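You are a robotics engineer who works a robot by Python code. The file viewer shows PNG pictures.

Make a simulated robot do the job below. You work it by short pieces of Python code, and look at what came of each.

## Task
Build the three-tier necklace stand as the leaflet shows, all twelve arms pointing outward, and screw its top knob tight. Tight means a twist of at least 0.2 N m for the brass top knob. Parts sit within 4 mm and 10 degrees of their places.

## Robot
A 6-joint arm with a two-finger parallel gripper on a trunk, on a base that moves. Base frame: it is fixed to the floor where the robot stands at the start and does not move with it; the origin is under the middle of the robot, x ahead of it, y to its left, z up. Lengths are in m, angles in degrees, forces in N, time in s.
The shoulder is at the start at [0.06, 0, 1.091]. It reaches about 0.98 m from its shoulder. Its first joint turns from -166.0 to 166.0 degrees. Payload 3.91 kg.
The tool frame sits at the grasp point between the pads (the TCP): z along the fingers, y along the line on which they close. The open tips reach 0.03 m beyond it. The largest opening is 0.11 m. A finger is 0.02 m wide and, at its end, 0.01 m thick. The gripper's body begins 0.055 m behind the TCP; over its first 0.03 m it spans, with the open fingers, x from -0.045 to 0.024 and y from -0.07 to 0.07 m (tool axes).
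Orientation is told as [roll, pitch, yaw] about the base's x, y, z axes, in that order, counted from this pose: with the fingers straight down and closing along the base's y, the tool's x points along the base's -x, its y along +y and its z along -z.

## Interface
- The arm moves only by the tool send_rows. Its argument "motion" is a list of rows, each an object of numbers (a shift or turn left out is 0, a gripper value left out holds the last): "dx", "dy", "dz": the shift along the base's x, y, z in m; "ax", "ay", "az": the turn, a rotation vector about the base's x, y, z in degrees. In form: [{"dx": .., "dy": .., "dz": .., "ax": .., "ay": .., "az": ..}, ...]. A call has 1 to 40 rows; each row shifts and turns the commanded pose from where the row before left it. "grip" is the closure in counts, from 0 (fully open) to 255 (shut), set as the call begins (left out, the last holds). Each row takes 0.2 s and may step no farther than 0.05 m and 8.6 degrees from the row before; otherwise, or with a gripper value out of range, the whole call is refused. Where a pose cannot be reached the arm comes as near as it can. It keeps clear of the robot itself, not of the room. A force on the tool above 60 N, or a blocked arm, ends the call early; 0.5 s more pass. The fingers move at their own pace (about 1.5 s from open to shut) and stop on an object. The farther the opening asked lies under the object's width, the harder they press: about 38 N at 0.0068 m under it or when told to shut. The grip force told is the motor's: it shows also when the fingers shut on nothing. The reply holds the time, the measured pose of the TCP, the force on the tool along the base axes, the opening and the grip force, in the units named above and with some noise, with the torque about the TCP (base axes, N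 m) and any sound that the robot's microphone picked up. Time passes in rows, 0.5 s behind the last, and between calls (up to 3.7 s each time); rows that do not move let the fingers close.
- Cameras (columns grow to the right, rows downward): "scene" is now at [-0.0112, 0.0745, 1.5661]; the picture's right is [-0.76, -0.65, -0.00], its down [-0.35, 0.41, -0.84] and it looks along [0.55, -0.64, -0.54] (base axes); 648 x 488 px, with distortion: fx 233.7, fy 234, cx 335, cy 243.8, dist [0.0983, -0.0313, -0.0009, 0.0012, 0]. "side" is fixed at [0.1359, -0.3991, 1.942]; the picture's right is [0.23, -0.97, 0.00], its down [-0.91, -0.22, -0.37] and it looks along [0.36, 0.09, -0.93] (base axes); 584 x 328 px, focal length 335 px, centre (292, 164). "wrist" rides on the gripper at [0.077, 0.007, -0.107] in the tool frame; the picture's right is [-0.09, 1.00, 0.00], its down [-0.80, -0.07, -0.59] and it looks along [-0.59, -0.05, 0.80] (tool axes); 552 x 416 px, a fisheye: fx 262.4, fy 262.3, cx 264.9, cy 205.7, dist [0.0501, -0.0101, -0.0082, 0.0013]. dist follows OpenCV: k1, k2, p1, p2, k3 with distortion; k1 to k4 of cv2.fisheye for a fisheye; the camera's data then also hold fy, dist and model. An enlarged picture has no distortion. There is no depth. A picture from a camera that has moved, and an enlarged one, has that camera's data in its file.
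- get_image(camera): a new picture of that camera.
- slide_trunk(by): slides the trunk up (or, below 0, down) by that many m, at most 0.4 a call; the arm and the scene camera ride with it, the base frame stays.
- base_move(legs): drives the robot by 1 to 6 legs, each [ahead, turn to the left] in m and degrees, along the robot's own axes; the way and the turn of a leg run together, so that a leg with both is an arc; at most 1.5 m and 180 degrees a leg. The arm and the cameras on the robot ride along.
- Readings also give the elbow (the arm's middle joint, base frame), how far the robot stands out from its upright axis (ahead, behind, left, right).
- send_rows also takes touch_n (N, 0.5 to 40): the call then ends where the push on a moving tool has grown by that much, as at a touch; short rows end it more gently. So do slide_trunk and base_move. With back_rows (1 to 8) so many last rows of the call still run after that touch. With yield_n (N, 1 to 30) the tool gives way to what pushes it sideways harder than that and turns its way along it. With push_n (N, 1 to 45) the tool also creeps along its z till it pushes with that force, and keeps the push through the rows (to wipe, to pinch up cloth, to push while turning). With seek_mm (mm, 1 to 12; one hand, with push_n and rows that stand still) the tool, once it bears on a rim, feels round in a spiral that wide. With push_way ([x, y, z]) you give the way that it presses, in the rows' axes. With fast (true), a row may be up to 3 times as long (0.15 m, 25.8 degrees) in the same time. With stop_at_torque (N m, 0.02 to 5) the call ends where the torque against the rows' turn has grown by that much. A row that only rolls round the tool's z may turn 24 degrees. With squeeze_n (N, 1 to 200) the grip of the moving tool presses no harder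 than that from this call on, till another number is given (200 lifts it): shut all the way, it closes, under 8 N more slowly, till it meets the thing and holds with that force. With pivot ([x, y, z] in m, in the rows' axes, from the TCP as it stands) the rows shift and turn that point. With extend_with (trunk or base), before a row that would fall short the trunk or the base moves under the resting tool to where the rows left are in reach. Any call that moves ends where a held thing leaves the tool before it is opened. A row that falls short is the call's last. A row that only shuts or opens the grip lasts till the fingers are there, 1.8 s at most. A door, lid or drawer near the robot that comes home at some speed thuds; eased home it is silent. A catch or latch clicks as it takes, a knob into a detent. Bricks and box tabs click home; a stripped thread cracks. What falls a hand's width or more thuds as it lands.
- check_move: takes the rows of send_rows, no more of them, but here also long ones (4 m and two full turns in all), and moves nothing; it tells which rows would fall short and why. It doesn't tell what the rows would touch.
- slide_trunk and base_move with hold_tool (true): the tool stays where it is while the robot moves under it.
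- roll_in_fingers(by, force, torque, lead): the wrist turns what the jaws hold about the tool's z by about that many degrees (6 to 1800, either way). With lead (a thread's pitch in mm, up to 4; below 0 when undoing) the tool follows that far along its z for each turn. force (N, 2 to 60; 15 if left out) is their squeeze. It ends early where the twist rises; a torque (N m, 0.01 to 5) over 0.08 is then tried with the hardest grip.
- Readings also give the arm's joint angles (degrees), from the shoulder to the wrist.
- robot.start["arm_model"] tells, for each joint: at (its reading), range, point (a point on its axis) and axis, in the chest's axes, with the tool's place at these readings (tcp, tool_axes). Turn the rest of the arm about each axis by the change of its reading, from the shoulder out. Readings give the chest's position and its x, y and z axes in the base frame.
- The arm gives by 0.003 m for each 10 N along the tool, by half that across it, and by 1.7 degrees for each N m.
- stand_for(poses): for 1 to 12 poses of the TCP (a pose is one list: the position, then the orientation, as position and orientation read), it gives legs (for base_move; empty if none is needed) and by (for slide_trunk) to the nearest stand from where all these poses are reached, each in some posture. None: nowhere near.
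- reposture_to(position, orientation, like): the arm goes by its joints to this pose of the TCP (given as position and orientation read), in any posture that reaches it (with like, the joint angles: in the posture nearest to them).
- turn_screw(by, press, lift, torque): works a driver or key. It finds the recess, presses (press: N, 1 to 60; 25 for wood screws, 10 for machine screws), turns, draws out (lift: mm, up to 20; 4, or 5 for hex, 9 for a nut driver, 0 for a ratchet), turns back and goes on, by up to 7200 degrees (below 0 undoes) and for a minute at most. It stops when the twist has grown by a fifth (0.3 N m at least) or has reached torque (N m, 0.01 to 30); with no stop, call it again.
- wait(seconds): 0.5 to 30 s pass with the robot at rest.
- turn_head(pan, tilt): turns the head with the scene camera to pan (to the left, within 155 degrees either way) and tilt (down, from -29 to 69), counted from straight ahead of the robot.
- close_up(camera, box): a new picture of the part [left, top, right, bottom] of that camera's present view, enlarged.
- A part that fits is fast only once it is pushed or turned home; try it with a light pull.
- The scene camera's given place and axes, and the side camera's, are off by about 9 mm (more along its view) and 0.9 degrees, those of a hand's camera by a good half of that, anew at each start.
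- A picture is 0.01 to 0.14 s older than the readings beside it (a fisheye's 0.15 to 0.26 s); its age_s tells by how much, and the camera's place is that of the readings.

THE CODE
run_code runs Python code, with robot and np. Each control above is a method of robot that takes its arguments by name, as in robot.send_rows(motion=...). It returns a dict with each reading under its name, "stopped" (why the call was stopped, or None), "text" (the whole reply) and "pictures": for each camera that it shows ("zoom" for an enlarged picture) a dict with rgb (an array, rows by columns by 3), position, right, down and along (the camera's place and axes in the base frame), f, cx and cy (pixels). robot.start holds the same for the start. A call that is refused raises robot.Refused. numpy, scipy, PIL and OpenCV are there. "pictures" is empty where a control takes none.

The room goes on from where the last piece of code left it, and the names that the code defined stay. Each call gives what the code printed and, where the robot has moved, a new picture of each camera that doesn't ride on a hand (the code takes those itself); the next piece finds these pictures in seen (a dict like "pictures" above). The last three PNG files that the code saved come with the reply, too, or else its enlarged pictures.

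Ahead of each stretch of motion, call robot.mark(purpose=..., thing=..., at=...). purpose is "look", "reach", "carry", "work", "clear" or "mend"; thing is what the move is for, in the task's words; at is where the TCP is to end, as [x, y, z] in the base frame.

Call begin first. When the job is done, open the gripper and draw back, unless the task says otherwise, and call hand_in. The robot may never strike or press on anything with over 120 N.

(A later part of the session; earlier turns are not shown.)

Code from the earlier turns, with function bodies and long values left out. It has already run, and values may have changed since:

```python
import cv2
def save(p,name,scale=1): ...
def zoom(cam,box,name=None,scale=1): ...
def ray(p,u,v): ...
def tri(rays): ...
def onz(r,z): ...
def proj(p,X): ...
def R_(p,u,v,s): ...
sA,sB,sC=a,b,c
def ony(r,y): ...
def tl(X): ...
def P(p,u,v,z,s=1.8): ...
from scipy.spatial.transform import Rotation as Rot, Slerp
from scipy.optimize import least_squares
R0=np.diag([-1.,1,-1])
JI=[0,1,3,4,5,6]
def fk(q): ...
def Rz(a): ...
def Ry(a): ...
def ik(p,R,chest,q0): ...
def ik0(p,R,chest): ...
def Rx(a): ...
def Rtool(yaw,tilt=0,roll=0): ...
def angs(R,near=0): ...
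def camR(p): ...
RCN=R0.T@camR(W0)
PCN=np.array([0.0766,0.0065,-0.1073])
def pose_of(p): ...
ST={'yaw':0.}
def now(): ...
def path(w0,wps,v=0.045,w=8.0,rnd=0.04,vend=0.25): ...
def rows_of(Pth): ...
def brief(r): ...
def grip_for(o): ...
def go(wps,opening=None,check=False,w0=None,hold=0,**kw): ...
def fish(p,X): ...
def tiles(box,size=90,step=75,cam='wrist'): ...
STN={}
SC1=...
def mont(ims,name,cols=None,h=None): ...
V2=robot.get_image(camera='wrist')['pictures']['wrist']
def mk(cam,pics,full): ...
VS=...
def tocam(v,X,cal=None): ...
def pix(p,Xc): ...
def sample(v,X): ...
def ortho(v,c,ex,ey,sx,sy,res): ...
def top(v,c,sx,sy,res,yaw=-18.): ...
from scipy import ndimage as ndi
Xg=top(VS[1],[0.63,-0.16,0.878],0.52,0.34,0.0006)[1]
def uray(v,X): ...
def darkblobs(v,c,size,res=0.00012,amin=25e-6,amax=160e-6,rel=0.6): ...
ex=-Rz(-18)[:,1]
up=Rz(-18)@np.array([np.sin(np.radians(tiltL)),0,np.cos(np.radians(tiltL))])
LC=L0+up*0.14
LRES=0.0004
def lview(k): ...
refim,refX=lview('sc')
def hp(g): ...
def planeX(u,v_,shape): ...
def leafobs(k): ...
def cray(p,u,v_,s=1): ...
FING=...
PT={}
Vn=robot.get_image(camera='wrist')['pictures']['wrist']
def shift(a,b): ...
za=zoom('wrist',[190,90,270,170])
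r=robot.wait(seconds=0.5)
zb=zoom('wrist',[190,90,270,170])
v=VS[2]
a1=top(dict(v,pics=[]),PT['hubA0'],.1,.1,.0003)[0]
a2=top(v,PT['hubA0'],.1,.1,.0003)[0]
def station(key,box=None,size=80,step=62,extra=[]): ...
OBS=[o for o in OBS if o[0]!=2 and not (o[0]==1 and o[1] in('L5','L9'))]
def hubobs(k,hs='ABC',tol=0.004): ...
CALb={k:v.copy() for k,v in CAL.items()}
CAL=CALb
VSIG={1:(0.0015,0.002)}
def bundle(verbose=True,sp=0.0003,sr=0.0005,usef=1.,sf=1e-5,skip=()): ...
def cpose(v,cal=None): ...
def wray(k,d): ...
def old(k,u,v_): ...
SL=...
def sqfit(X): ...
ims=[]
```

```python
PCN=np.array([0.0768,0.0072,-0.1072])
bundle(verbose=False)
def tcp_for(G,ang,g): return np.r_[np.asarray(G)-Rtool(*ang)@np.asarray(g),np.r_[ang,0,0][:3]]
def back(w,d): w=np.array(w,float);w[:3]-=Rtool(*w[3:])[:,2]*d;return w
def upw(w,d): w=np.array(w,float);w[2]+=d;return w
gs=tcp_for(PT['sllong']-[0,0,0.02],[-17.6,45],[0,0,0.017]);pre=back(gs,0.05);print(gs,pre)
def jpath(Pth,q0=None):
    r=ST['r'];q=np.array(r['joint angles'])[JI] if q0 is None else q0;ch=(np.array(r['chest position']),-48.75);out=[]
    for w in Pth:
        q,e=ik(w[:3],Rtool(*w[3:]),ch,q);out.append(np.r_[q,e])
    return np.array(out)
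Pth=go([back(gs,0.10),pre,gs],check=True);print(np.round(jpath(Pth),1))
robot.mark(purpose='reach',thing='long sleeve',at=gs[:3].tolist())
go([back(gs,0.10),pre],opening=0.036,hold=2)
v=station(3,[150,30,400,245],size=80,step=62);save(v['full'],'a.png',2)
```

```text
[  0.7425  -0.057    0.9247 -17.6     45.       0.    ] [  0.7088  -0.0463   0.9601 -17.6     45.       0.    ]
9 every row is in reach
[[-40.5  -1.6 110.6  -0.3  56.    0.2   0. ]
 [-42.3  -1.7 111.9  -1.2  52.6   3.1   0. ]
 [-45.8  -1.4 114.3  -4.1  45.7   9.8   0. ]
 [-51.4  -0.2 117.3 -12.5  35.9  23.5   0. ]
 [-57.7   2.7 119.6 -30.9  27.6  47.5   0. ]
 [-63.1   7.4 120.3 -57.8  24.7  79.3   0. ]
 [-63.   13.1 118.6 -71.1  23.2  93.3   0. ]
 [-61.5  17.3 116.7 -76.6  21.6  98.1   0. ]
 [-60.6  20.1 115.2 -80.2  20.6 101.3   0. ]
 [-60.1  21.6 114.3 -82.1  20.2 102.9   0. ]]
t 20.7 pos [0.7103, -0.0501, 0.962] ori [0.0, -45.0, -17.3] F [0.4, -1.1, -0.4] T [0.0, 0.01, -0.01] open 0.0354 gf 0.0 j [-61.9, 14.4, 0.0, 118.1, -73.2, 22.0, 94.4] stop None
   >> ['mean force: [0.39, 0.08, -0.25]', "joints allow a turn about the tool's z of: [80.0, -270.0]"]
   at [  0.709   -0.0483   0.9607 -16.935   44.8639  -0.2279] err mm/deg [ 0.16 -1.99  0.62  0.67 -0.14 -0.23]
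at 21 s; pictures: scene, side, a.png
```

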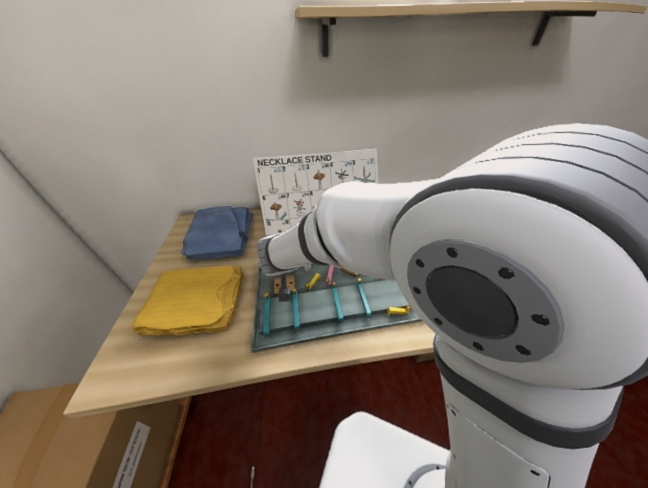

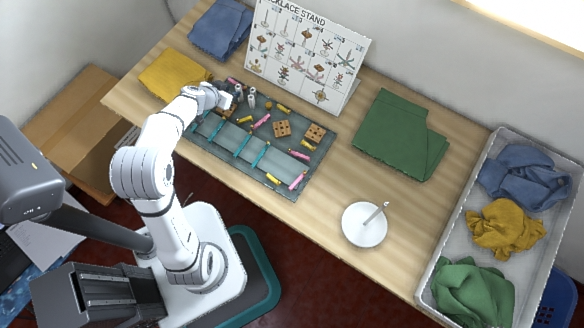

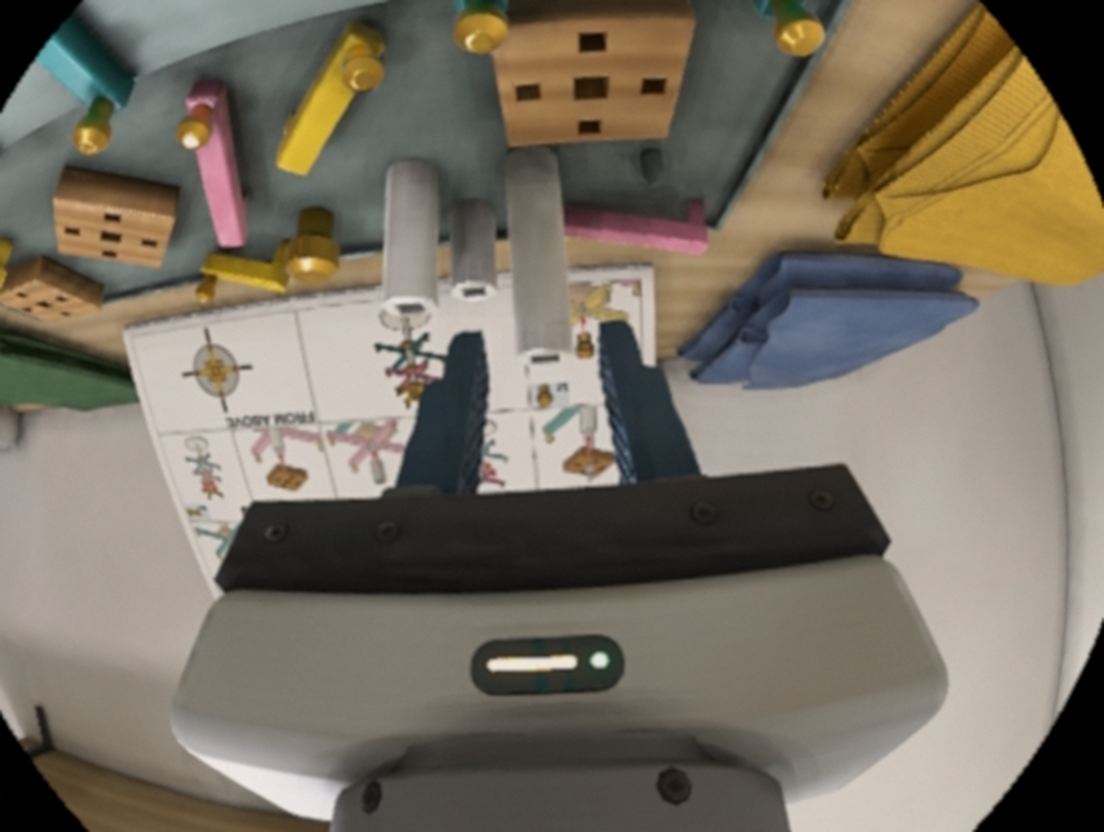

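```python
VS[3]['pics']+=tiles([0,0,380,170],size=80,step=66)+tiles([50,150,200,250],size=80,step=66)
VS[3]['r']=ST['r']
ims=hubobs(3)
def slobs(k,names,tol=(9.3,11.6)):
    ims=[]
    for n in names:
        c=PT['sl'+n]
        for it in range(2):
            im,X=top(VS[k],c,0.04,0.04,0.0001);g=ndi.gaussian_filter(im.mean(2),1.5)
            rr=np.linalg.norm(X-c,axis=2);box=ndi.uniform_filter(g,80);box[rr>0.009]=999;j,i=np.unravel_index(box.argmin(),box.shape);c=X[j,i]
        im,X=top(VS[k],c,0.03,0.03,0.0001);g=ndi.gaussian_filter(im.mean(2),1.5);rr=np.linalg.norm(X-c,axis=2)
        hi=np.median(g[(rr>0.0078)&(rr<0.009)]);lo=np.percentile(g[rr<0.0045],85)
        lab,_=ndi.label(g<(hi+lo)/2);m=ndi.binary_fill_holes(lab==lab[150,150]);a=np.sqrt(m.sum())*0.1
        print(n,k,round(a,2),(X[m].mean(0)-PT['sl'+n])*1e3,round(sqfit(X[m]),1))
        if tol[0]<a<tol[1] and lab[150,150]: OBS.append((k,'sl'+n,uray(VS[k],X[m].mean(0)),0.7));im[m&~ndi.binary_erosion(m)]=(0,255,0)
        ims.append(im)
    return ims
ims+=slobs(3,SL)
# true leaflet plane for rectifying
LX=np.array([PT[n] for n in PT if n.startswith('L')]);LCn=LX.mean(0);nrm=np.linalg.svd(LX-LCn)[2][2]
def lview(k):
    o=cpose(VS['sc'])[0];d=np.einsum('ij,abj->abi',cpose(VS['sc'])[1],(refX-VS['sc']['P'])@VS['sc']['R'])
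    X=o+d*(((LCn-o)@nrm)/(d@nrm))[...,None];return sample(VS[k],X),X
def planeX(u,v_,shape):
    X=LC+(u-(shape[1]-1)/2)*LRES*ex+(v_-(shape[0]-1)/2)*LRES*(-up);o,R=cpose(VS['sc']);d=R@((X-VS['sc']['P'])@VS['sc']['R']);return o+d*((LCn-o)@nrm)/(d@nrm)
print(leafobs(3))
mont(ims,'a.png',h=300)
bundle()
for n in SL: print(n,PT['sl'+n])
z=zoom('wrist',[220,150,320,250],'b.png',2);F3=z
```

```text
3 A off [ 4.3458 -2.7454  0.    ] [7.98, 10.73, 7.68, 8.02, 8.0]
3 B off [ 5.0788 -5.7405  0.    ] [7.38, 7.56, 10.47, 7.8, 7.34]
3 C off [ 5.3993 -8.2497 -0.    ] [6.71, 9.81, 6.73, 6.99, 7.09]
long 3 11.1 [ 8.0603 -3.7079 -0.    ] -17.3
mid 3 11.16 [ 6.5477 -4.1512  0.    ] -17.3
short 3 11.04 [ 6.5053 -3.7397 -0.    ] -17.1
13
cost 51.6149382474109 nfev 12 fs [ 0. -0. -0.] [0. 0. 0.]
wrist mm [ -4.29   1.36 -14.14] deg [ 0.24  -0.021 -0.173] sd [0.26 0.68 0.84] [0.118 0.07  0.051]
scene mm [ 5.35  0.79 -5.2 ] deg [-0.021 -0.456  0.226] sd [1.   1.45 1.27] [0.121 0.081 0.075]
side mm [-5.11 -1.03  3.26] deg [-0.427  0.586  0.069] sd [1.69 2.32 2.02] [0.125 0.085 0.08 ]
 view 1 57 rms 0.27 dv [-1.23 -1.9  -4.41] [ 0.369  0.293 -0.301]
 view 2 25 rms 0.35 dv [-0.07  0.39  0.55] [-0.042  0.006  0.001]
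 view sc 62 rms 0.26 dv [ 0.01  0.   -0.01] [-0. -0.  0.]
 view side 62 rms 0.31 dv [-0.01 -0.    0.  ] [-0.     0.001  0.   ]
 view 3 30 rms 0.29 dv [-0.03 -0.05 -0.47] [ 0.013 -0.029  0.017]
fing [ 0.5 -0.3 -1.2 -0.4 -0.8  0.4  0.7 -0.1] [0.0095 0.0275 0.0003]
bad []
long [ 0.7541 -0.062   0.936 ]
mid [ 0.738  -0.1113  0.9111]
short [ 0.7814 -0.104   0.891 ]
at 21 s; pictures: a.png, b.png
```

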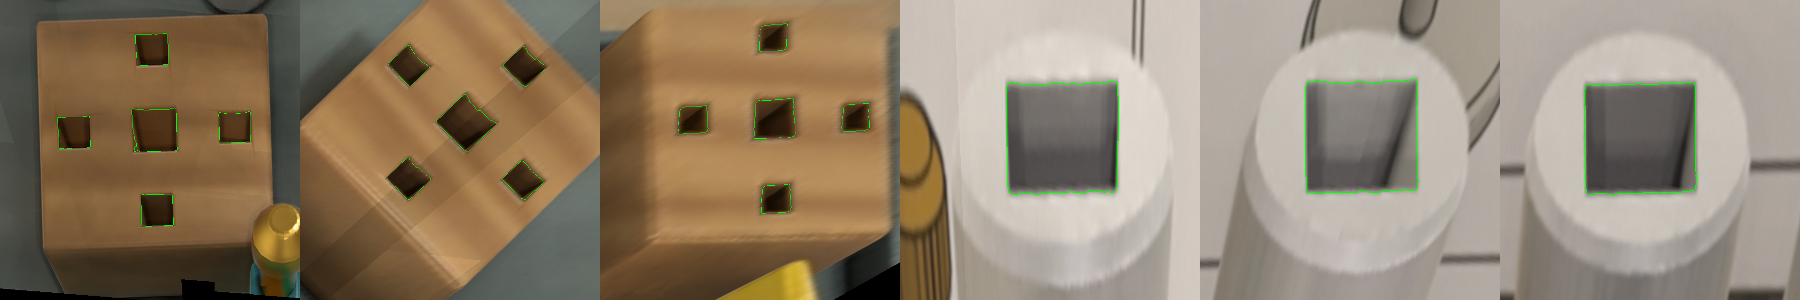

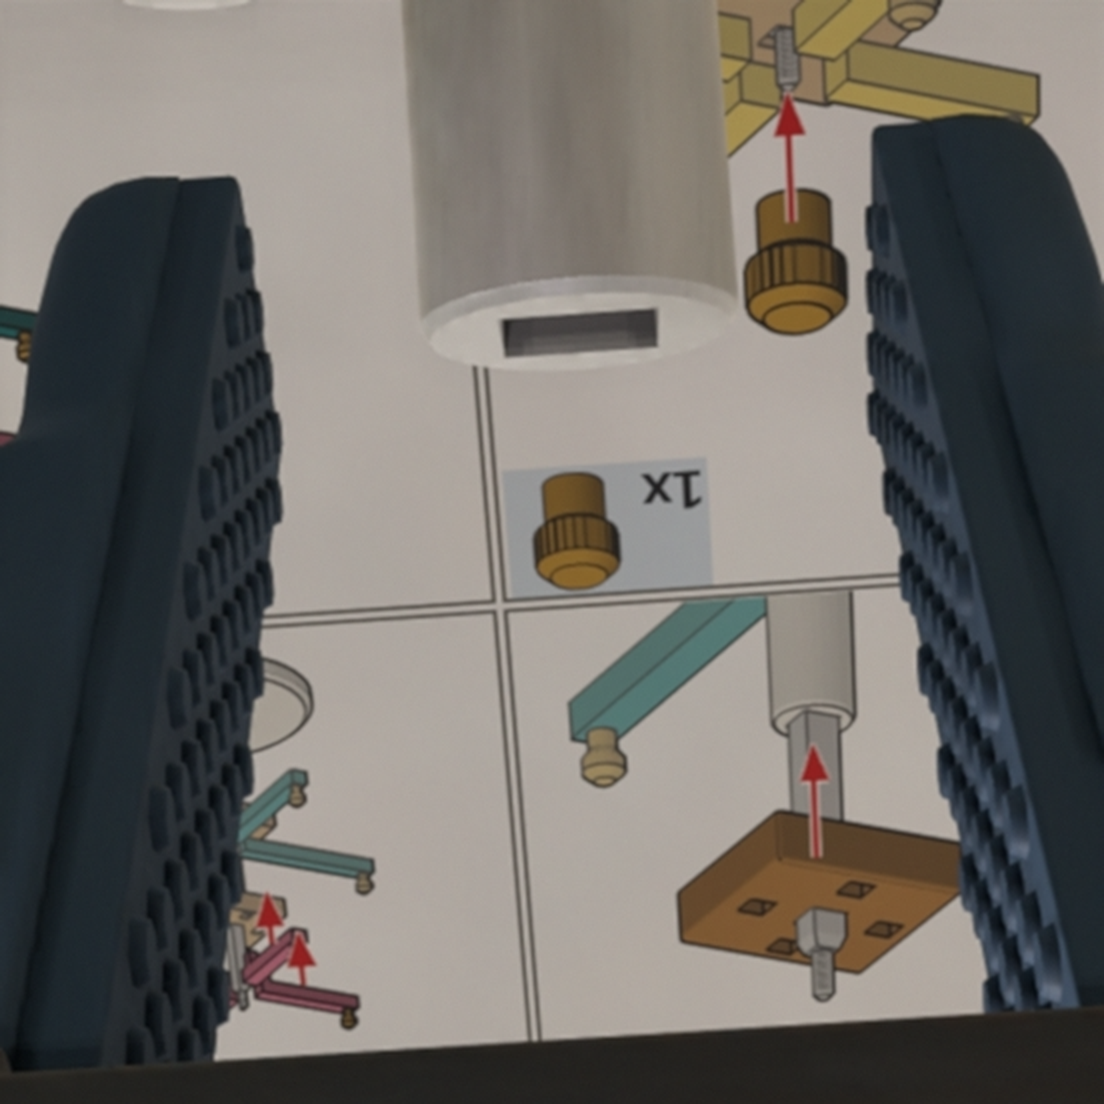

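```python
def rd(r): return np.array(r['position']),Rot.from_euler('xyz',r['orientation'],degrees=True).as_matrix()@R0
RD={1:dict(position=[0.2896,-0.5011,1.1911],orientation=[0.3,-25.1,-35.0],j=[29.7,-7.6,0.0,99.7,18.2,70.3,-47.0]),
    2:dict(position=[0.5833,-0.16975,1.06935],orientation=[-0.25,-15.05,-8.4],j=[-40.3,-1.7,0.0,110.5,-0.25,56.15,0.15]),
    3:dict(position=ST['r']['position'],orientation=ST['r']['orientation'],j=ST['r']['joint angles'])}
print(ST['r']['text'])
for k in RD:
    p,R=rd(RD[k]);pp,Rp=pose_of(VS[k]['full']);a,b=fk(np.array(RD[k]['j'])[JI]);Rc=Rz(-48.75);pf=np.array([0.1071,-0.0597,0.9511])+Rc@a;Rf=Rc@b
    print(k,'pic-read',(pp-p)*1e3,Rot.from_matrix(Rp@R.T).as_rotvec(degrees=True),' fk-read',(pf-p)*1e3,Rot.from_matrix(Rf@R.T).as_rotvec(degrees=True))
keep={k:(VS[k]['P'],VS[k]['R']) for k in RD}
print('--- picture poses, no fingers');bundle(usef=0.01)
for k in RD:
    p,R=rd(RD[k]);VS[k]['P']=p+R@PCN;VS[k]['R']=R@RCN
print('--- reading poses');bundle()
print('--- reading poses, no fingers');bundle(usef=0.01)
for k in RD: VS[k]['P'],VS[k]['R']=keep[k]
```

```text
t: 20.7
position: [0.7103, -0.0501, 0.962]
orientation: [0.0, -45.0, -17.3]
ft_force: [0.4, -1.1, -0.4]
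mean force: [0.39, 0.08, -0.25]
torque: [0.0, 0.01, -0.01]
opening: 0.0354
gripper_force: 0.0
joint angles: [-61.9, 14.4, 0.0, 118.1, -73.2, 22.0, 94.4]
elbow: [0.2799, -0.0749, 1.3321]
joints allow a turn about the tool's z of: [80.0, -270.0]
trunk travel left (down, up): [-0.376, 0.234]
robot x, y, heading: [0.1088, -0.0587, -48.9]
stands out: [0.427, 0.26, 0.497, 0.263]
chest position: [0.1071, -0.0596, 0.9512]
chest axes: [[0.6594, -0.7518, 0.0], [0.7518, 0.6594, 0.0], [0.0, 0.0, 1.0]]
head pan, tilt: [20.0, 42.0]
1 pic-read [ 0.7329 -0.2243 -0.4667] [0.0214 0.1323 0.0458]  fk-read [-0.0878 -1.1593  0.0856] [ 0.0073  0.0699 -0.0267]
2 pic-read [-0.0416  0.9377  0.1031] [0.0259 0.05   0.1348]  fk-read [-0.0019 -0.6876  1.4175] [ 0.0546 -0.0227 -0.0413]
3 pic-read [-1.3249  1.8269 -1.2841] [-0.1141  0.1775  0.2041]  fk-read [-2.0513  0.9195  0.3702] [-0.0771 -0.0624  0.0957]
--- picture poses, no fingers
cost 38.70625873669111 nfev 14 fs [-0. -0. -0.] [0. 0. 0.]
wrist mm [-10.98   3.25 -14.12] deg [ 0.364  0.011 -0.203] sd [3.22 1.62 1.41] [0.137 0.085 0.063]
scene mm [11.75 -2.33 -3.97] deg [-0.129 -0.464  0.171] sd [3.08 1.95 2.08] [0.137 0.087 0.094]
side mm [ 1.37 -0.75  2.27] deg [-0.527  0.543  0.048] sd [2.88 3.57 2.38] [0.139 0.096 0.095]
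 view 1 57 rms 0.28 dv [ 0.43 -0.44 -1.99] [ 0.335  0.262 -0.336]
 view 2 25 rms 0.37 dv [-0.03  0.04  0.07] [-0.032  0.008  0.001]
 view sc 62 rms 0.26 dv [ 0.02 -0.   -0.01] [-0. -0.  0.]
 view side 62 rms 0.31 dv [ 0. -0.  0.] [-0.001  0.001  0.   ]
 view 3 30 rms 0.3 dv [-0.   -0.02 -0.01] [ 0.011 -0.024  0.02 ]
fing [-0.1 -0.3 -0.1 -0.3 -0.1 -0.2 -0.1 -0.2] [0.0095 0.03   0.    ]
bad []
--- reading poses
cost 60.285365076345 nfev 11 fs [ 0. -0.  0.] [0. 0. 0.]
wrist mm [ -4.78   1.63 -15.66] deg [ 0.085  0.135 -0.255] sd [0.26 0.68 0.83] [0.118 0.07  0.051]
scene mm [ 6.99  1.93 -5.63] deg [ 0.218 -0.506  0.302] sd [1.   1.45 1.27] [0.121 0.081 0.075]
side mm [-5.5   3.12  3.23] deg [-0.191  0.653  0.037] sd [1.69 2.32 2.02] [0.126 0.085 0.08 ]
 view 1 57 rms 0.29 dv [-1.66 -2.42 -2.36] [ 0.427  0.217 -0.183]
 view 2 25 rms 0.38 dv [-0.12  0.56  0.65] [-0.066 -0.013  0.032]
 view sc 62 rms 0.27 dv [ 0.01  0.   -0.01] [ 0. -0.  0.]
 view side 62 rms 0.3 dv [-0.01  0.    0.  ] [-0.     0.001  0.   ]
 view 3 30 rms 0.3 dv [ 0.03 -0.09 -0.7 ] [ 0.03  -0.005 -0.026]
fing [-0.  -0.5 -1.6 -0.5 -0.5  0.4  1.   0.1] [0.0096 0.0265 0.0005]
bad []
--- reading poses, no fingers
cost 38.81695124983016 nfev 10 fs [-0. -0.  0.] [0. 0. 0.]
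wrist mm [ -6.79   6.76 -17.61] deg [ 0.37   0.279 -0.374] sd [3.23 1.62 1.42] [0.137 0.085 0.063]
scene mm [ 9.4  -4.2  -7.15] deg [-0.041 -0.581  0.107] sd [3.08 1.95 2.09] [0.137 0.087 0.095]
side mm [-1.52 -2.48  1.3 ] deg [-0.422  0.501 -0.104] sd [2.89 3.58 2.38] [0.139 0.096 0.095]
 view 1 57 rms 0.29 dv [ 0.42 -0.92 -0.22] [ 0.37   0.169 -0.267]
 view 2 25 rms 0.41 dv [-0.09  0.06  0.05] [-0.049 -0.012  0.021]
 view sc 62 rms 0.26 dv [ 0.01 -0.01 -0.01] [-0.    -0.001  0.   ]
 view side 62 rms 0.3 dv [-0. -0.  0.] [-0.  0. -0.]
 view 3 30 rms 0.31 dv [ 0.06 -0.01 -0.07] [ 0.026  0.002 -0.005]
fing [-0.2 -0.1 -0.2 -0.1 -0.2  0.  -0.2  0. ] [0.0095 0.03   0.    ]
bad []
at 21 s; pictures: none, as the robot has not moved
```

```python
FING+=[(cray(F3,235,178,2),-1,1,0.0354),(cray(F3,874,128,2),1,1,0.0354)]
VSIG={1:(0.003,0.005)}
bundle(sp=0.0008,sr=0.0015)
def mount(): c=CAL['wrist'];return PCN+RCN@c[:3],RCN@Rot.from_rotvec(c[3:]).as_matrix()
def here(k):
    P_,R=cpose(VS[k]);pm,Rm=mount();Rt=R@Rm.T;return np.r_[P_-Rt@pm,angs(Rt,ST['yaw'])]
h=here(3);print(h,now(),PT['sllong'])
gs=tcp_for(PT['sllong']-[0,0,0.02],[-17.6,45],[0,0,0.017]);print(gs)
print('sleeve top in tool',Rtool(*h[3:]).T@(PT['sllong']-h[:3]))
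robot.mark(purpose='reach',thing='long sleeve',at=gs[:3].tolist())
go([gs],w0=h,v=0.025,hold=1)
station(4,extra=[[220,150,320,250],[220,70,320,170],[220,0,320,100]]);mont(VS[4]['pics'],'a.png')
```

```text
cost 30.523603482793455 nfev 13 fs [-0. -0.  0.] [0. 0. 0.]
wrist mm [ -4.54   0.17 -12.75] deg [ 0.226  0.05  -0.147] sd [0.44 0.79 0.99] [0.168 0.141 0.078]
scene mm [ 5.7   1.22 -3.59] deg [-0.024 -0.509  0.235] sd [1.72 1.98 2.02] [0.177 0.155 0.135]
side mm [-3.82 -0.54  4.98] deg [-0.385  0.544  0.05 ] sd [2.31 3.17 3.47] [0.183 0.127 0.159]
 view 1 57 rms 0.24 dv [-1.07 -1.63 -3.89] [ 0.399  0.272 -0.309]
 view 2 25 rms 0.34 dv [-0.33  0.72  0.92] [-0.075  0.012 -0.003]
 view sc 62 rms 0.26 dv [ 0.06  0.01 -0.04] [-0.    -0.004  0.002]
 view side 62 rms 0.3 dv [-0.04 -0.01  0.05] [-0.003  0.005  0.   ]
 view 3 30 rms 0.29 dv [ 0.17 -0.12 -0.84] [ 0.025 -0.053  0.028]
fing [ 0.5  0.1 -0.9 -0.1 -1.  -0.   0.8 -0.5  0.1 -0.8  0.2  1.1] [0.0096 0.0295 0.0005]
bad []
[  0.7082  -0.0479   0.9607 -17.0118  44.8367  -0.1972] [  0.709   -0.0483   0.9607 -16.935   44.8639  -0.2279] [ 0.7551 -0.0621  0.9346]
[  0.7436  -0.0585   0.9266 -17.6     45.       0.    ]
sleeve top in tool [-0.0164  0.0003  0.053 ]
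t 22.1 pos [0.745, -0.0595, 0.9268] ori [-0.1, -45.0, -17.5] F [-0.6, -0.2, -0.1] T [0.0, 0.01, 0.0] open 0.0354 gf 0.1 j [-59.8, 21.6, 0.0, 113.8, -80.8, 20.2, 101.4] stop None
   >> ["joints allow a turn about the tool's z of: [70.0, -270.0]"]
   at [  0.746   -0.0585   0.9267 -17.5408  44.973   -0.1307] err mm/deg [ 2.39  0.    0.01  0.06 -0.03 -0.13]
at 22 s; pictures: scene, side, a.png
```

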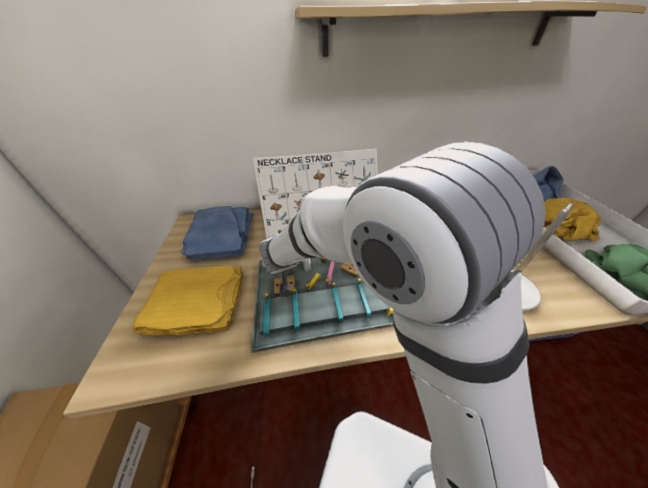

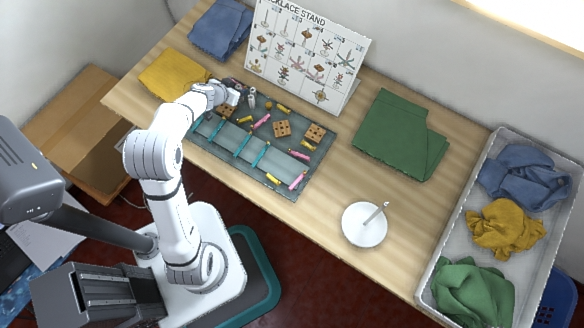

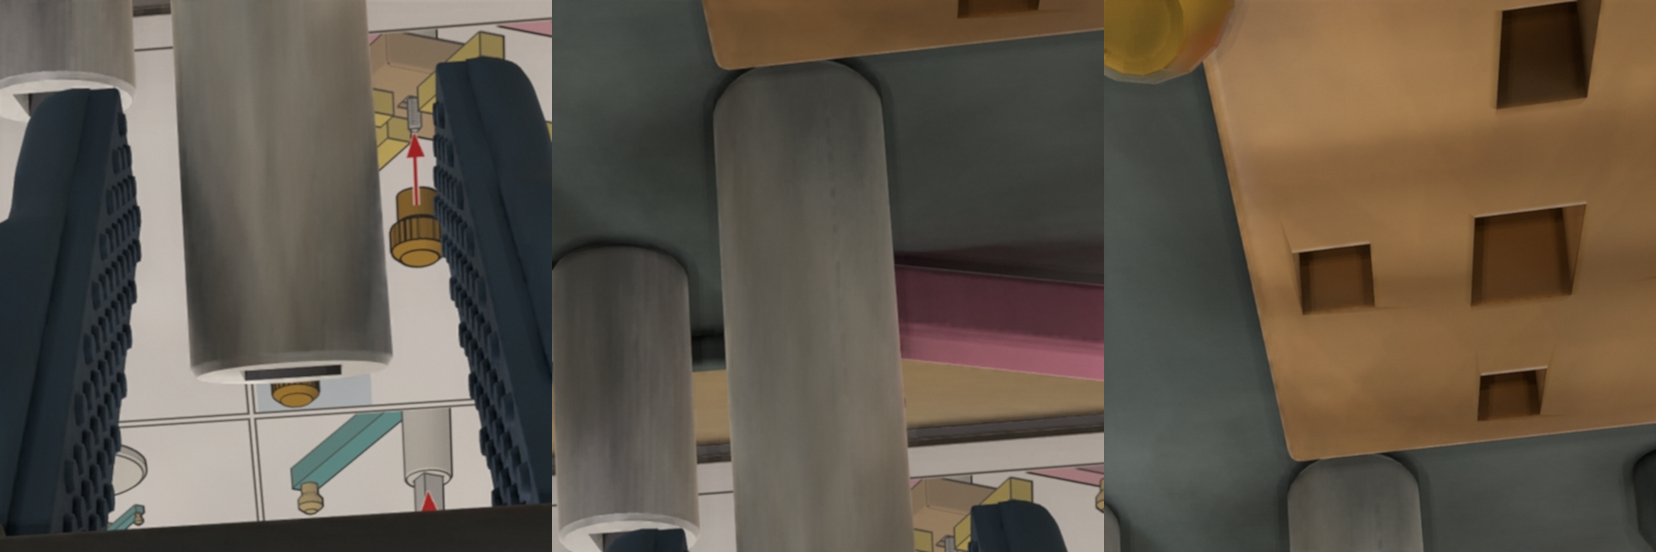

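```python
VS[4]['pics']+=tiles([0,0,380,170],size=80,step=66)+tiles([30,130,340,250],size=80,step=66);VS[4]['r']=ST['r']
ims=hubobs(4,'AB');print(leafobs(4));ims+=slobs(4,['long'])
mont(ims,'a.png',h=300)
bundle(sp=0.0008,sr=0.0015)
for k in (2,3,4): print(k,here(k))
h=here(4);print('sleeve top in tool',Rtool(*h[3:]).T@(PT['sllong']-h[:3]))
def grip(o,squeeze=None,n=1):
    kw={} if squeeze is None else dict(squeeze_n=squeeze)
    r=robot.send_rows(motion=[{'dx':0.}]*n,grip=grip_for(o),**kw);ST['r']=r;brief(r);return r
grip(0)
station(5,extra=[[220,150,320,250],[220,70,320,170]]);mont(VS[5]['pics']+VS[4]['pics'][:2],'b.png',cols=2);print(now())
```

```text
4 A off [ 0.9805  0.0845 -0.    ] [7.89, 10.67, 7.53, 8.11, 7.85]
4 B off [1.3602 3.074  0.    ] [7.18, 7.23, 9.99, 7.44, 7.08]
10
long 4 9.81 [-7.8747  3.2713 -0.    ] -18.7
cost 47.079520889883135 nfev 12 fs [ 0. -0.  0.] [0. 0. 0.]
wrist mm [ -4.47   0.16 -12.86] deg [ 0.193  0.027 -0.127] sd [0.42 0.78 0.97] [0.153 0.132 0.069]
scene mm [ 5.47  1.29 -4.52] deg [ 0.017 -0.496  0.287] sd [1.67 1.94 1.94] [0.168 0.147 0.13 ]
side mm [-3.41  0.47  2.39] deg [-0.331  0.566  0.091] sd [2.26 3.05 3.2 ] [0.173 0.124 0.152]
 view 1 57 rms 0.25 dv [-2.44 -1.65 -3.96] [ 0.397  0.274 -0.275]
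 view 2 25 rms 0.4 dv [-0.54  0.83  1.33] [-0.097  0.008  0.016]
 view sc 62 rms 0.26 dv [ 0.05  0.01 -0.05] [ 0.    -0.004  0.003]
 view side 62 rms 0.3 dv [-0.03  0.    0.02] [-0.003  0.005  0.001]
 view 3 30 rms 0.58 dv [ 0.54 -0.56  0.07] [ 0.009 -0.063  0.038]
 view 4 21 rms 0.55 dv [-0.13  0.52 -1.29] [ 0.032  0.01  -0.023]
fing [ 0.6  0.1 -0.9 -0.1 -1.1 -0.   0.7 -0.5  0.2 -0.7  0.1  1.2] [0.0096 0.0293 0.0005]
bad []
2 [ 0.5848 -0.1697  1.0695 -8.2776 15.0951 -0.2217]
3 [  0.7091  -0.0479   0.9602 -17.0311  44.8532  -0.1877]
4 [  0.7448  -0.0582   0.9273 -17.5066  44.9403  -0.1581]
sleeve top in tool [-0.0136 -0.0003  0.0039]
t 22.9 pos [0.745, -0.0584, 0.9282] ori [-0.3, -45.4, -17.6] F [0.2, 0.3, -0.2] T [0.0, 0.02, 0.01] open 0.0207 gf 37.6 j [-60.0, 21.4, 0.0, 114.2, -82.6, 20.5, 103.2] stop None
   >> ['mean force: [-0.05, -0.2, -0.06]', "joints allow a turn about the tool's z of: [70.0, -270.0]"]
[  0.7452  -0.0581   0.9269 -17.2274  45.3971  -0.5713]
at 23 s; pictures: scene, side, a.png, b.png
```

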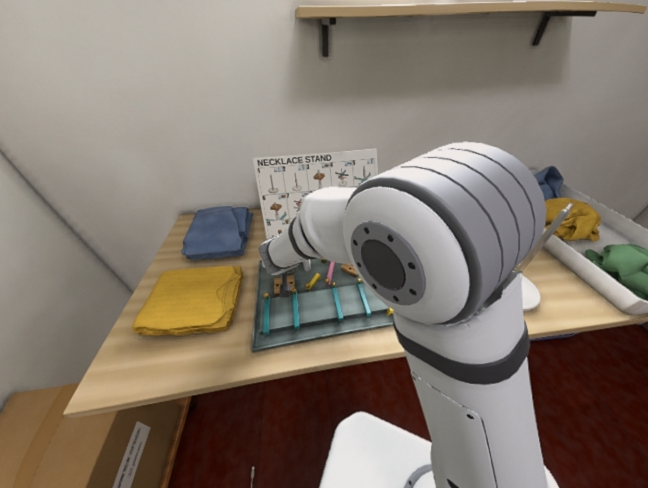

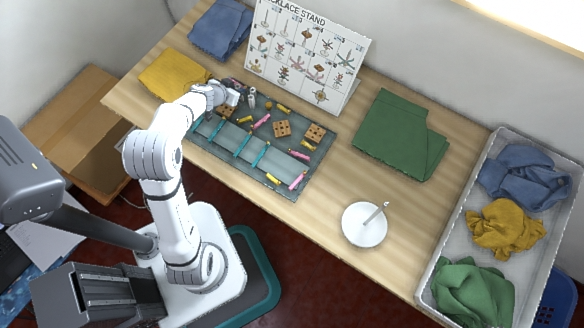

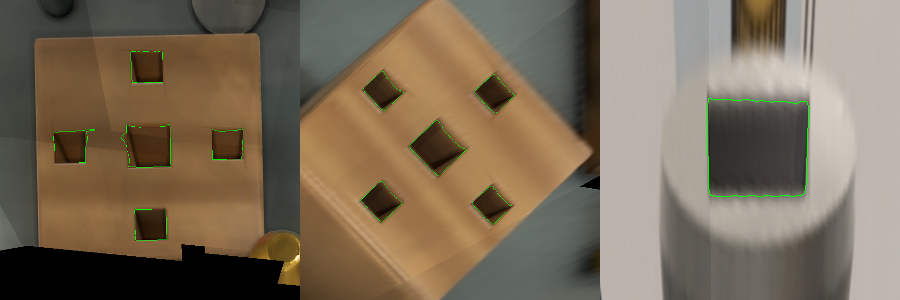

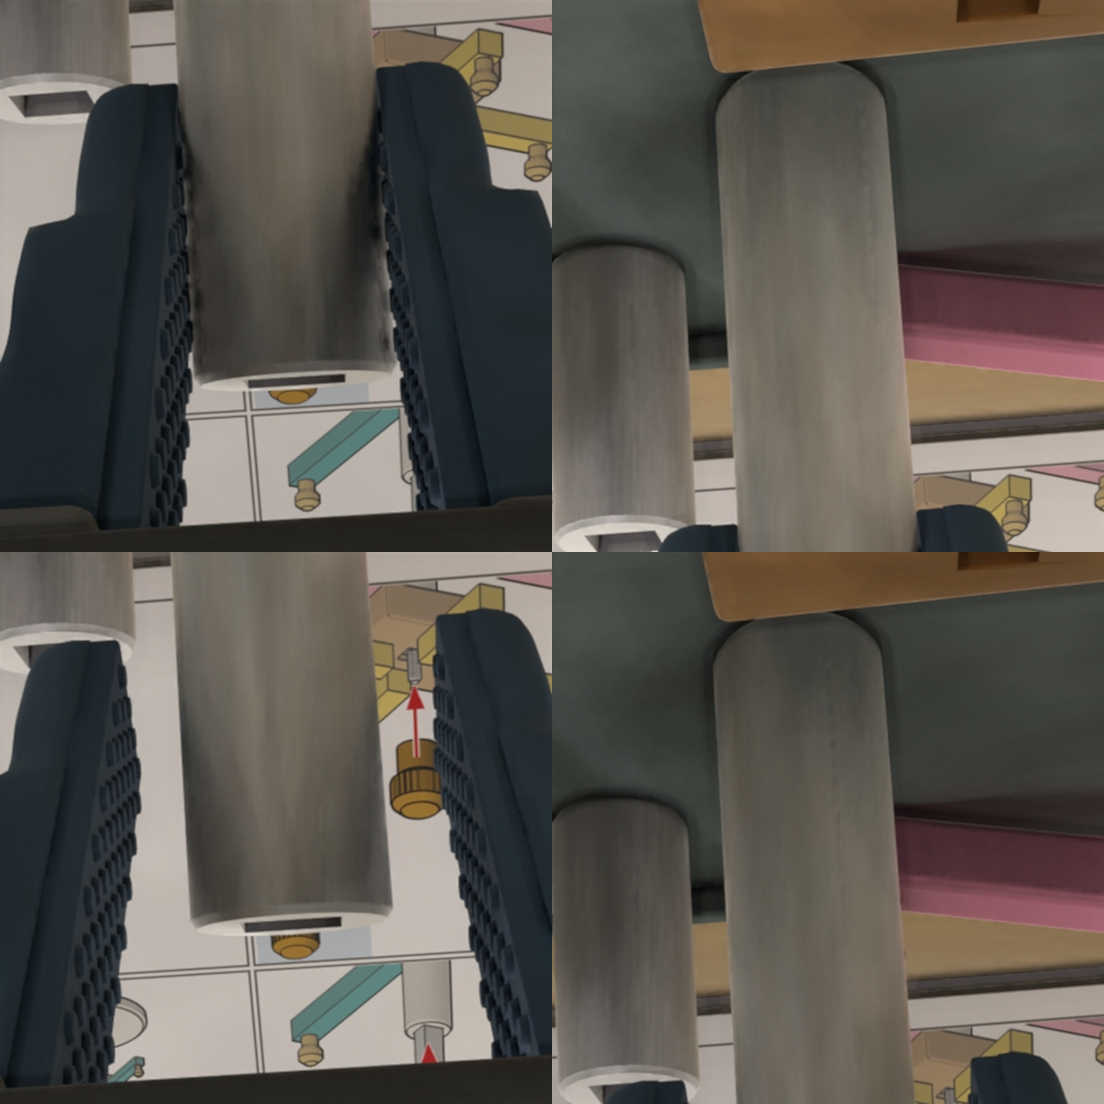

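```python
def profiles(v,X,N,half,n=41):
    s=np.linspace(-1,1,n);Q=X[:,None]+N[:,None]*(s[None,:,None]*np.reshape(half,(-1,1,1)));Xc=tocam(v,Q)
    out=np.zeros(Q.shape[:2]+(3,),np.float32);ok=np.zeros(len(X),bool)
    for p in sorted(v['pics'],key=lambda p:p['f']):
        uv=pix(p,Xc).astype(np.float32);H,Wd=p['rgb'].shape[:2]
        m=((uv[...,0]>1)&(uv[...,0]<Wd-2)&(uv[...,1]>1)&(uv[...,1]<H-2)&(Xc[...,2]>0)).all(1)
        if m.any():
            if 'blur' not in p: p['blur']=cv2.GaussianBlur(p['rgb'].astype(np.float32),(0,0),0.8)
            out[m]=cv2.remap(p['blur'],uv[...,0],uv[...,1],cv2.INTER_LINEAR)[m];ok|=m
    return out,ok,s
def seg(a,b,n=10,lo=0.1,hi=0.9):
    a=np.asarray(a,float);b=np.asarray(b,float);t=np.linspace(lo,hi,n)[:,None];d=(b-a)/np.linalg.norm(b-a)
    return np.c_[a+(b-a)*t,np.tile(d,(n,1))]
def efit(model,x0,views,sig,halves=(0.002,0.001,0.0005),gmin=12,esig=0.00012,verbose=True,prior=None):
    # model(x,k,x_ref) -> rows [point, tangent]; x_ref fixes which edges are used
    x=np.array(x0,float);xp=np.array(x0 if prior is None else prior,float);sig=np.array(sig,float)
    for half in halves:
        M=[];xr=x.copy()
        for k in views:
            E=model(x,k,xr);C=cpose(VS[k])[0];X=E[:,:3];N=np.cross(E[:,3:],X-C);N/=np.linalg.norm(N,axis=1)[:,None]
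            pr,ok,s=profiles(VS[k],X,N,half);g=np.linalg.norm(ndi.gaussian_filter1d(pr,1.2,axis=1,order=1),axis=2)
            gw=g*(1-0.45*s**2);gw[:,:2]=0;gw[:,-2:]=0;i=gw.argmax(1);ar=np.arange(len(i));i=np.clip(i,1,len(s)-2)
            a_,b_,c_=g[ar,i-1],g[ar,i],g[ar,i+1];den=a_-2*b_+c_;off=np.where(den<-1e-6,0.5*(a_-c_)/np.minimum(den,-1e-6),0).clip(-1,1)
            con=np.linalg.norm(pr[ar,np.clip(i+6,0,len(s)-1)]-pr[ar,np.clip(i-6,0,len(s)-1)],axis=1)
            ok&=(con>gmin*min(1,half/0.0007))&(b_>=a_)&(b_>=c_);d=(s[i]+off*(s[1]-s[0]))*half;Q=X+N*d[:,None]
            M.append((k,ok,C,(Q-C)/np.linalg.norm(Q-C,axis=1)[:,None],Q))
        def f(xx,raw=False):
            rs=[]
            for k,ok,C,D,Q in M:
                E=model(xx,k,xr);n_=np.cross(E[:,3:],D);n_/=np.linalg.norm(n_,axis=1)[:,None];rs.append(((E[:,:3]-C)*n_).sum(1)[ok])
            if raw: return rs
            e=np.concatenate(rs)/max(esig,half/8);return np.r_[np.sign(e)*np.sqrt(np.log1p(e*e)),(xx-xp)/sig]
        r=least_squares(f,x,x_scale=sig);x=r.x
    sd=np.sqrt(np.diag(np.linalg.inv(r.jac.T@r.jac)))
    if verbose: print('fit',x,'\n sd',sd,' n,med mm',[(k,len(e),float(round(np.median(np.abs(e))*1e3,3)) if len(e) else None) for k,e in zip(views,f(x,True))])
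    efit.last=dict(M=M,model=model,x=x,xr=xr,sd=sd);return x
def eview(k,c,size,n=500,upv=(0,0,1),last=None,draw=True):
    v=VS[k];C=cpose(v)[0];d=np.asarray(c)-C;d/=np.linalg.norm(d);e1=np.cross(d,upv);e1/=np.linalg.norm(e1);e2=np.cross(d,e1)
    im,X=ortho(v,c,e1,e2,size,size,size/n);im=np.ascontiguousarray(im);L=last or getattr(efit,'last',None)
    def px(Q):
        Q=Q-C;Q=Q*(np.linalg.norm(np.asarray(c)-C)/(Q@d))[:,None];return np.c_[Q@e1,Q@e2]/size*n+(n-1)/2
    if L and draw:
        for kk,ok,C_,D,Q in L['M']:
            if kk!=k: continue
            for u in px(L['model'](L['x'],k,L['xr'])[:,:3]): cv2.circle(im,tuple(np.round(u*8).astype(int)),16,(255,0,0),1,cv2.LINE_AA,3)
            for u in px(Q[ok]): cv2.circle(im,tuple(np.round(u*8).astype(int)),6,(0,255,0),-1,cv2.LINE_AA,3)
    return im
SQ=np.array([[1,1],[-1,1],[-1,-1],[1,-1]])/2.
def prism(c,R,wx,wy,z0,z1,C,n=10,vert=True,topE=True,botE=True,Rr=None,cr=None):
    # visible edges of a box, judged from camera C with reference pose (cr,Rr)
    Rr=R if Rr is None else Rr;cr=c if cr is None else cr
    Cl=Rr.T@(C-cr);vis=[Cl[1]>wy/2,Cl[0]<-wx/2,Cl[1]<-wy/2,Cl[0]>wx/2];out=[]
    return vis
def postmodel(x,k,xr):
    px_,py,yaw,w,zs,zf=x;C=cpose(VS[k])[0];Cl=Rz(xr[2]).T@(C-[xr[0],xr[1],0]);h=xr[3]/2
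    vis=[Cl[1]>h,Cl[0]<-h,Cl[1]<-h,Cl[0]>h];cs=[np.array([px_,py,0])+Rz(yaw)@np.r_[q*w,0] for q in SQ];out=[]
    for i in range(4):
        if vis[i] or vis[i-1]: out.append(seg(cs[i]+[0,0,zf],cs[i]+[0,0,zs],30,0.01,0.99))
        if vis[i]: out+=[seg(cs[i]+[0,0,zs],cs[(i+1)%4]+[0,0,zs],6),seg(cs[i]+[0,0,zf],cs[(i+1)%4]+[0,0,zf],6)]
    return np.vstack(out)
VS['sc']['pics']+=[]
print(PT['stud'])
foot=tri([wray(1,cray(STN[1]['stand'][0],272,298)),wray('sc',cray(SC1['stand'][0],302,260)),wray('side',cray(sC,476,320,1.8))]);print(foot)
sh=tri([wray(1,cray(STN[1]['stand'][2],1358-1104,261)),wray('sc',cray(SC1['stand'][1],1020-648,171))]);print(sh)
POST=efit(postmodel,[*PT['stud'][:2],-25,0.010,sh[0][2],foot[0][2]],[1,'sc','side'],[.003,.003,5,.0005,.003,.003],halves=(0.0015,0.001,0.0007))
mont([eview(k,[POST[0],POST[1],z],0.06,400) for z in (POST[4],POST[5]+0.01) for k in (1,'sc','side')],'a.png',cols=3)
```

```text
[ 0.3975 -0.5863  1.1252]
(array([ 0.3964, -0.5853,  0.8532]), [0.0012458434867978249, 0.004020051132207191, 0.002806791230651309])
(array([ 0.4018, -0.591 ,  1.0995]), [0.0007108746520613174, 0.0007108746520610526])
fit [  0.3974  -0.5865 -27.0485   0.0099   1.0951   0.8528] 
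 sd [0.     0.     0.1976 0.     0.0005 0.0002]  n,med mm [(1, 50, 0.071), ('sc', 47, 0.049), ('side', 64, 0.109)]
at 23 s; pictures: a.png
```

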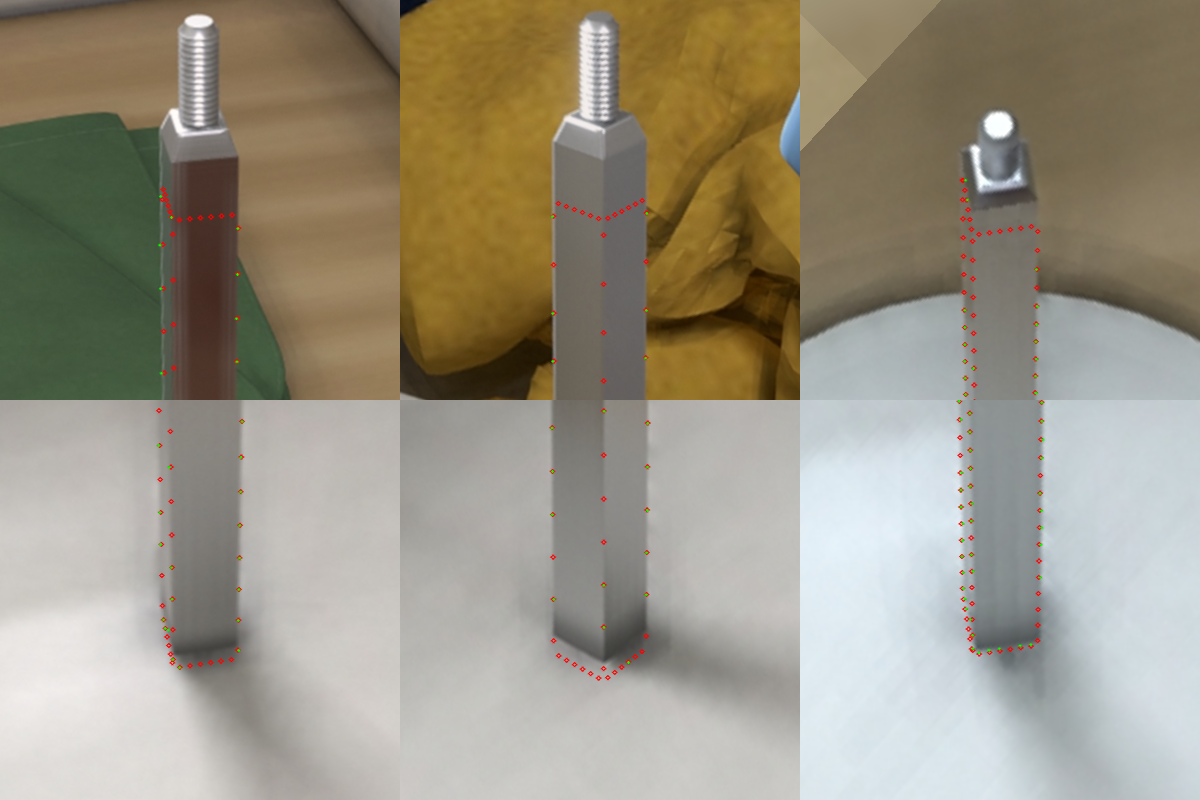

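```python
POST=efit(postmodel,[*POST[:4],1.1055,0.856],[1,'sc','side'],[.003,.003,5,.0005,.003,.003],halves=(0.0015,0.001,0.0007))
n0=now()
TILT=45.3
hov=tcp_for([POST[0],POST[1],PT['stud'][2]+0.014+0.070],[POST[2],TILT],[0,0,0.017]);print(hov)
wps=[upw(n0,0.07),[0.60,-0.27,1.17,-22,45],upw(hov,0.02)+np.r_[0.02,0.04,0,0,0,0],hov]
Pth=go(wps,check=True,rnd=[0.03,0.12,0.03]);print(np.round(jpath(Pth),1))
robot.mark(purpose='carry',thing='long sleeve',at=hov[:3].tolist())
go(wps,rnd=[0.03,0.12,0.03],hold=2)
v=station(6,extra=[[220,150,320,250],[220,70,320,170],[235,45,305,115],[220,0,320,100]]);save(v['full'],'a.png',1.5)
def scene_at(key,pts,half=20):
    full=robot.get_image(camera='scene')['pictures']['scene'];v=mk('scene',[],full);v['dv']=VS['sc'].get('dv',0)
    for X in pts:
        u=pix(full,tocam(v,np.array(X)));v['pics'].append(zoom('scene',[int(u[0]-half*1.33),int(u[1]-half),int(u[0]+half*1.33),int(u[1]+half)]))
    VS[key]=v;return v
v=scene_at('s6',[[*POST[:2],z] for z in (1.19,1.13,1.05)],half=30);print(v['P'],VS['sc']['P'])
mont(VS[6]['pics'],'b.png');mont(v['pics'],'c.png')
```

```text
fit [  0.3974  -0.5865 -27.1637   0.0099   1.1051   0.8563] 
 sd [0.     0.     0.1884 0.     0.     0.0001]  n,med mm [(1, 65, 0.06), ('sc', 63, 0.048), ('side', 71, 0.104)]
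[  0.3867  -0.581    1.2212 -27.1637  45.3      0.    ]
20 every row is in reach
[[-60.1  21.7 113.9 -82.3  20.6 102.7   0. ]
 [-60.1  20.5 113.3 -77.4  21.   97.5   0. ]
 [-60.1  18.2 111.7 -68.2  22.1  87.6   0. ]
 [-59.   14.3 110.8 -57.7  23.7  75.7   0. ]
 [-55.8   9.5 112.8 -50.8  23.6  66.7   0. ]
 [-52.1   4.9 114.3 -43.   23.8  56.6   0. ]
 [-48.1   0.7 115.  -34.3  24.5  45.4   0. ]
 [-43.6  -3.  115.1 -25.3  26.   33.7   0. ]
 [-38.5  -6.2 114.6 -16.5  28.   22.2   0. ]
 [-32.8  -8.8 113.9  -8.1  30.3  10.9   0. ]
 [-26.4 -10.8 112.9   0.   32.8  -0.1   0. ]
 [-19.5 -12.  111.7   7.6  35.7 -10.7   0. ]
 [-12.2 -12.4 110.3  14.7  38.7 -20.7   0. ]
 [ -4.9 -12.  108.4  20.8  42.  -29.8   0. ]
 [  2.3 -10.8 106.   25.8  45.7 -37.6   0. ]
 [  8.9  -8.9 102.8  29.6  49.6 -44.    0. ]
 [ 15.   -6.3  99.   32.5  53.5 -49.1   0. ]
 [ 20.1  -3.5  95.   34.5  56.9 -52.9   0. ]
 [ 23.4  -0.8  92.6  36.2  58.4 -56.1   0. ]
 [ 25.3   1.1  91.8  37.4  58.6 -58.6   0. ]
 [ 26.2   2.1  91.3  38.   58.8 -59.8   0. ]]
t 27.4 pos [0.3851, -0.5825, 1.2211] ori [0.5, -45.3, -27.6] F [-0.6, -0.5, -0.3] T [0.01, 0.0, 0.04] open 0.0207 gf 37.7 j [26.4, 2.3, 0.0, 91.1, 38.1, 59.0, -59.7] stop None
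   >> ['mean force: [0.11, -0.47, -0.63]', "joints allow a turn about the tool's z of: [230.0, -110.0]"]
   at [  0.3858  -0.5822   1.2201 -27.4516  45.2332   0.3466] err mm/deg [-0.83 -1.27 -1.06 -0.29 -0.07  0.35]
[0.2515 0.0521 1.4108] [0.2515 0.0521 1.4107]
at 27 s; pictures: scene, side, a.png, c.png
```

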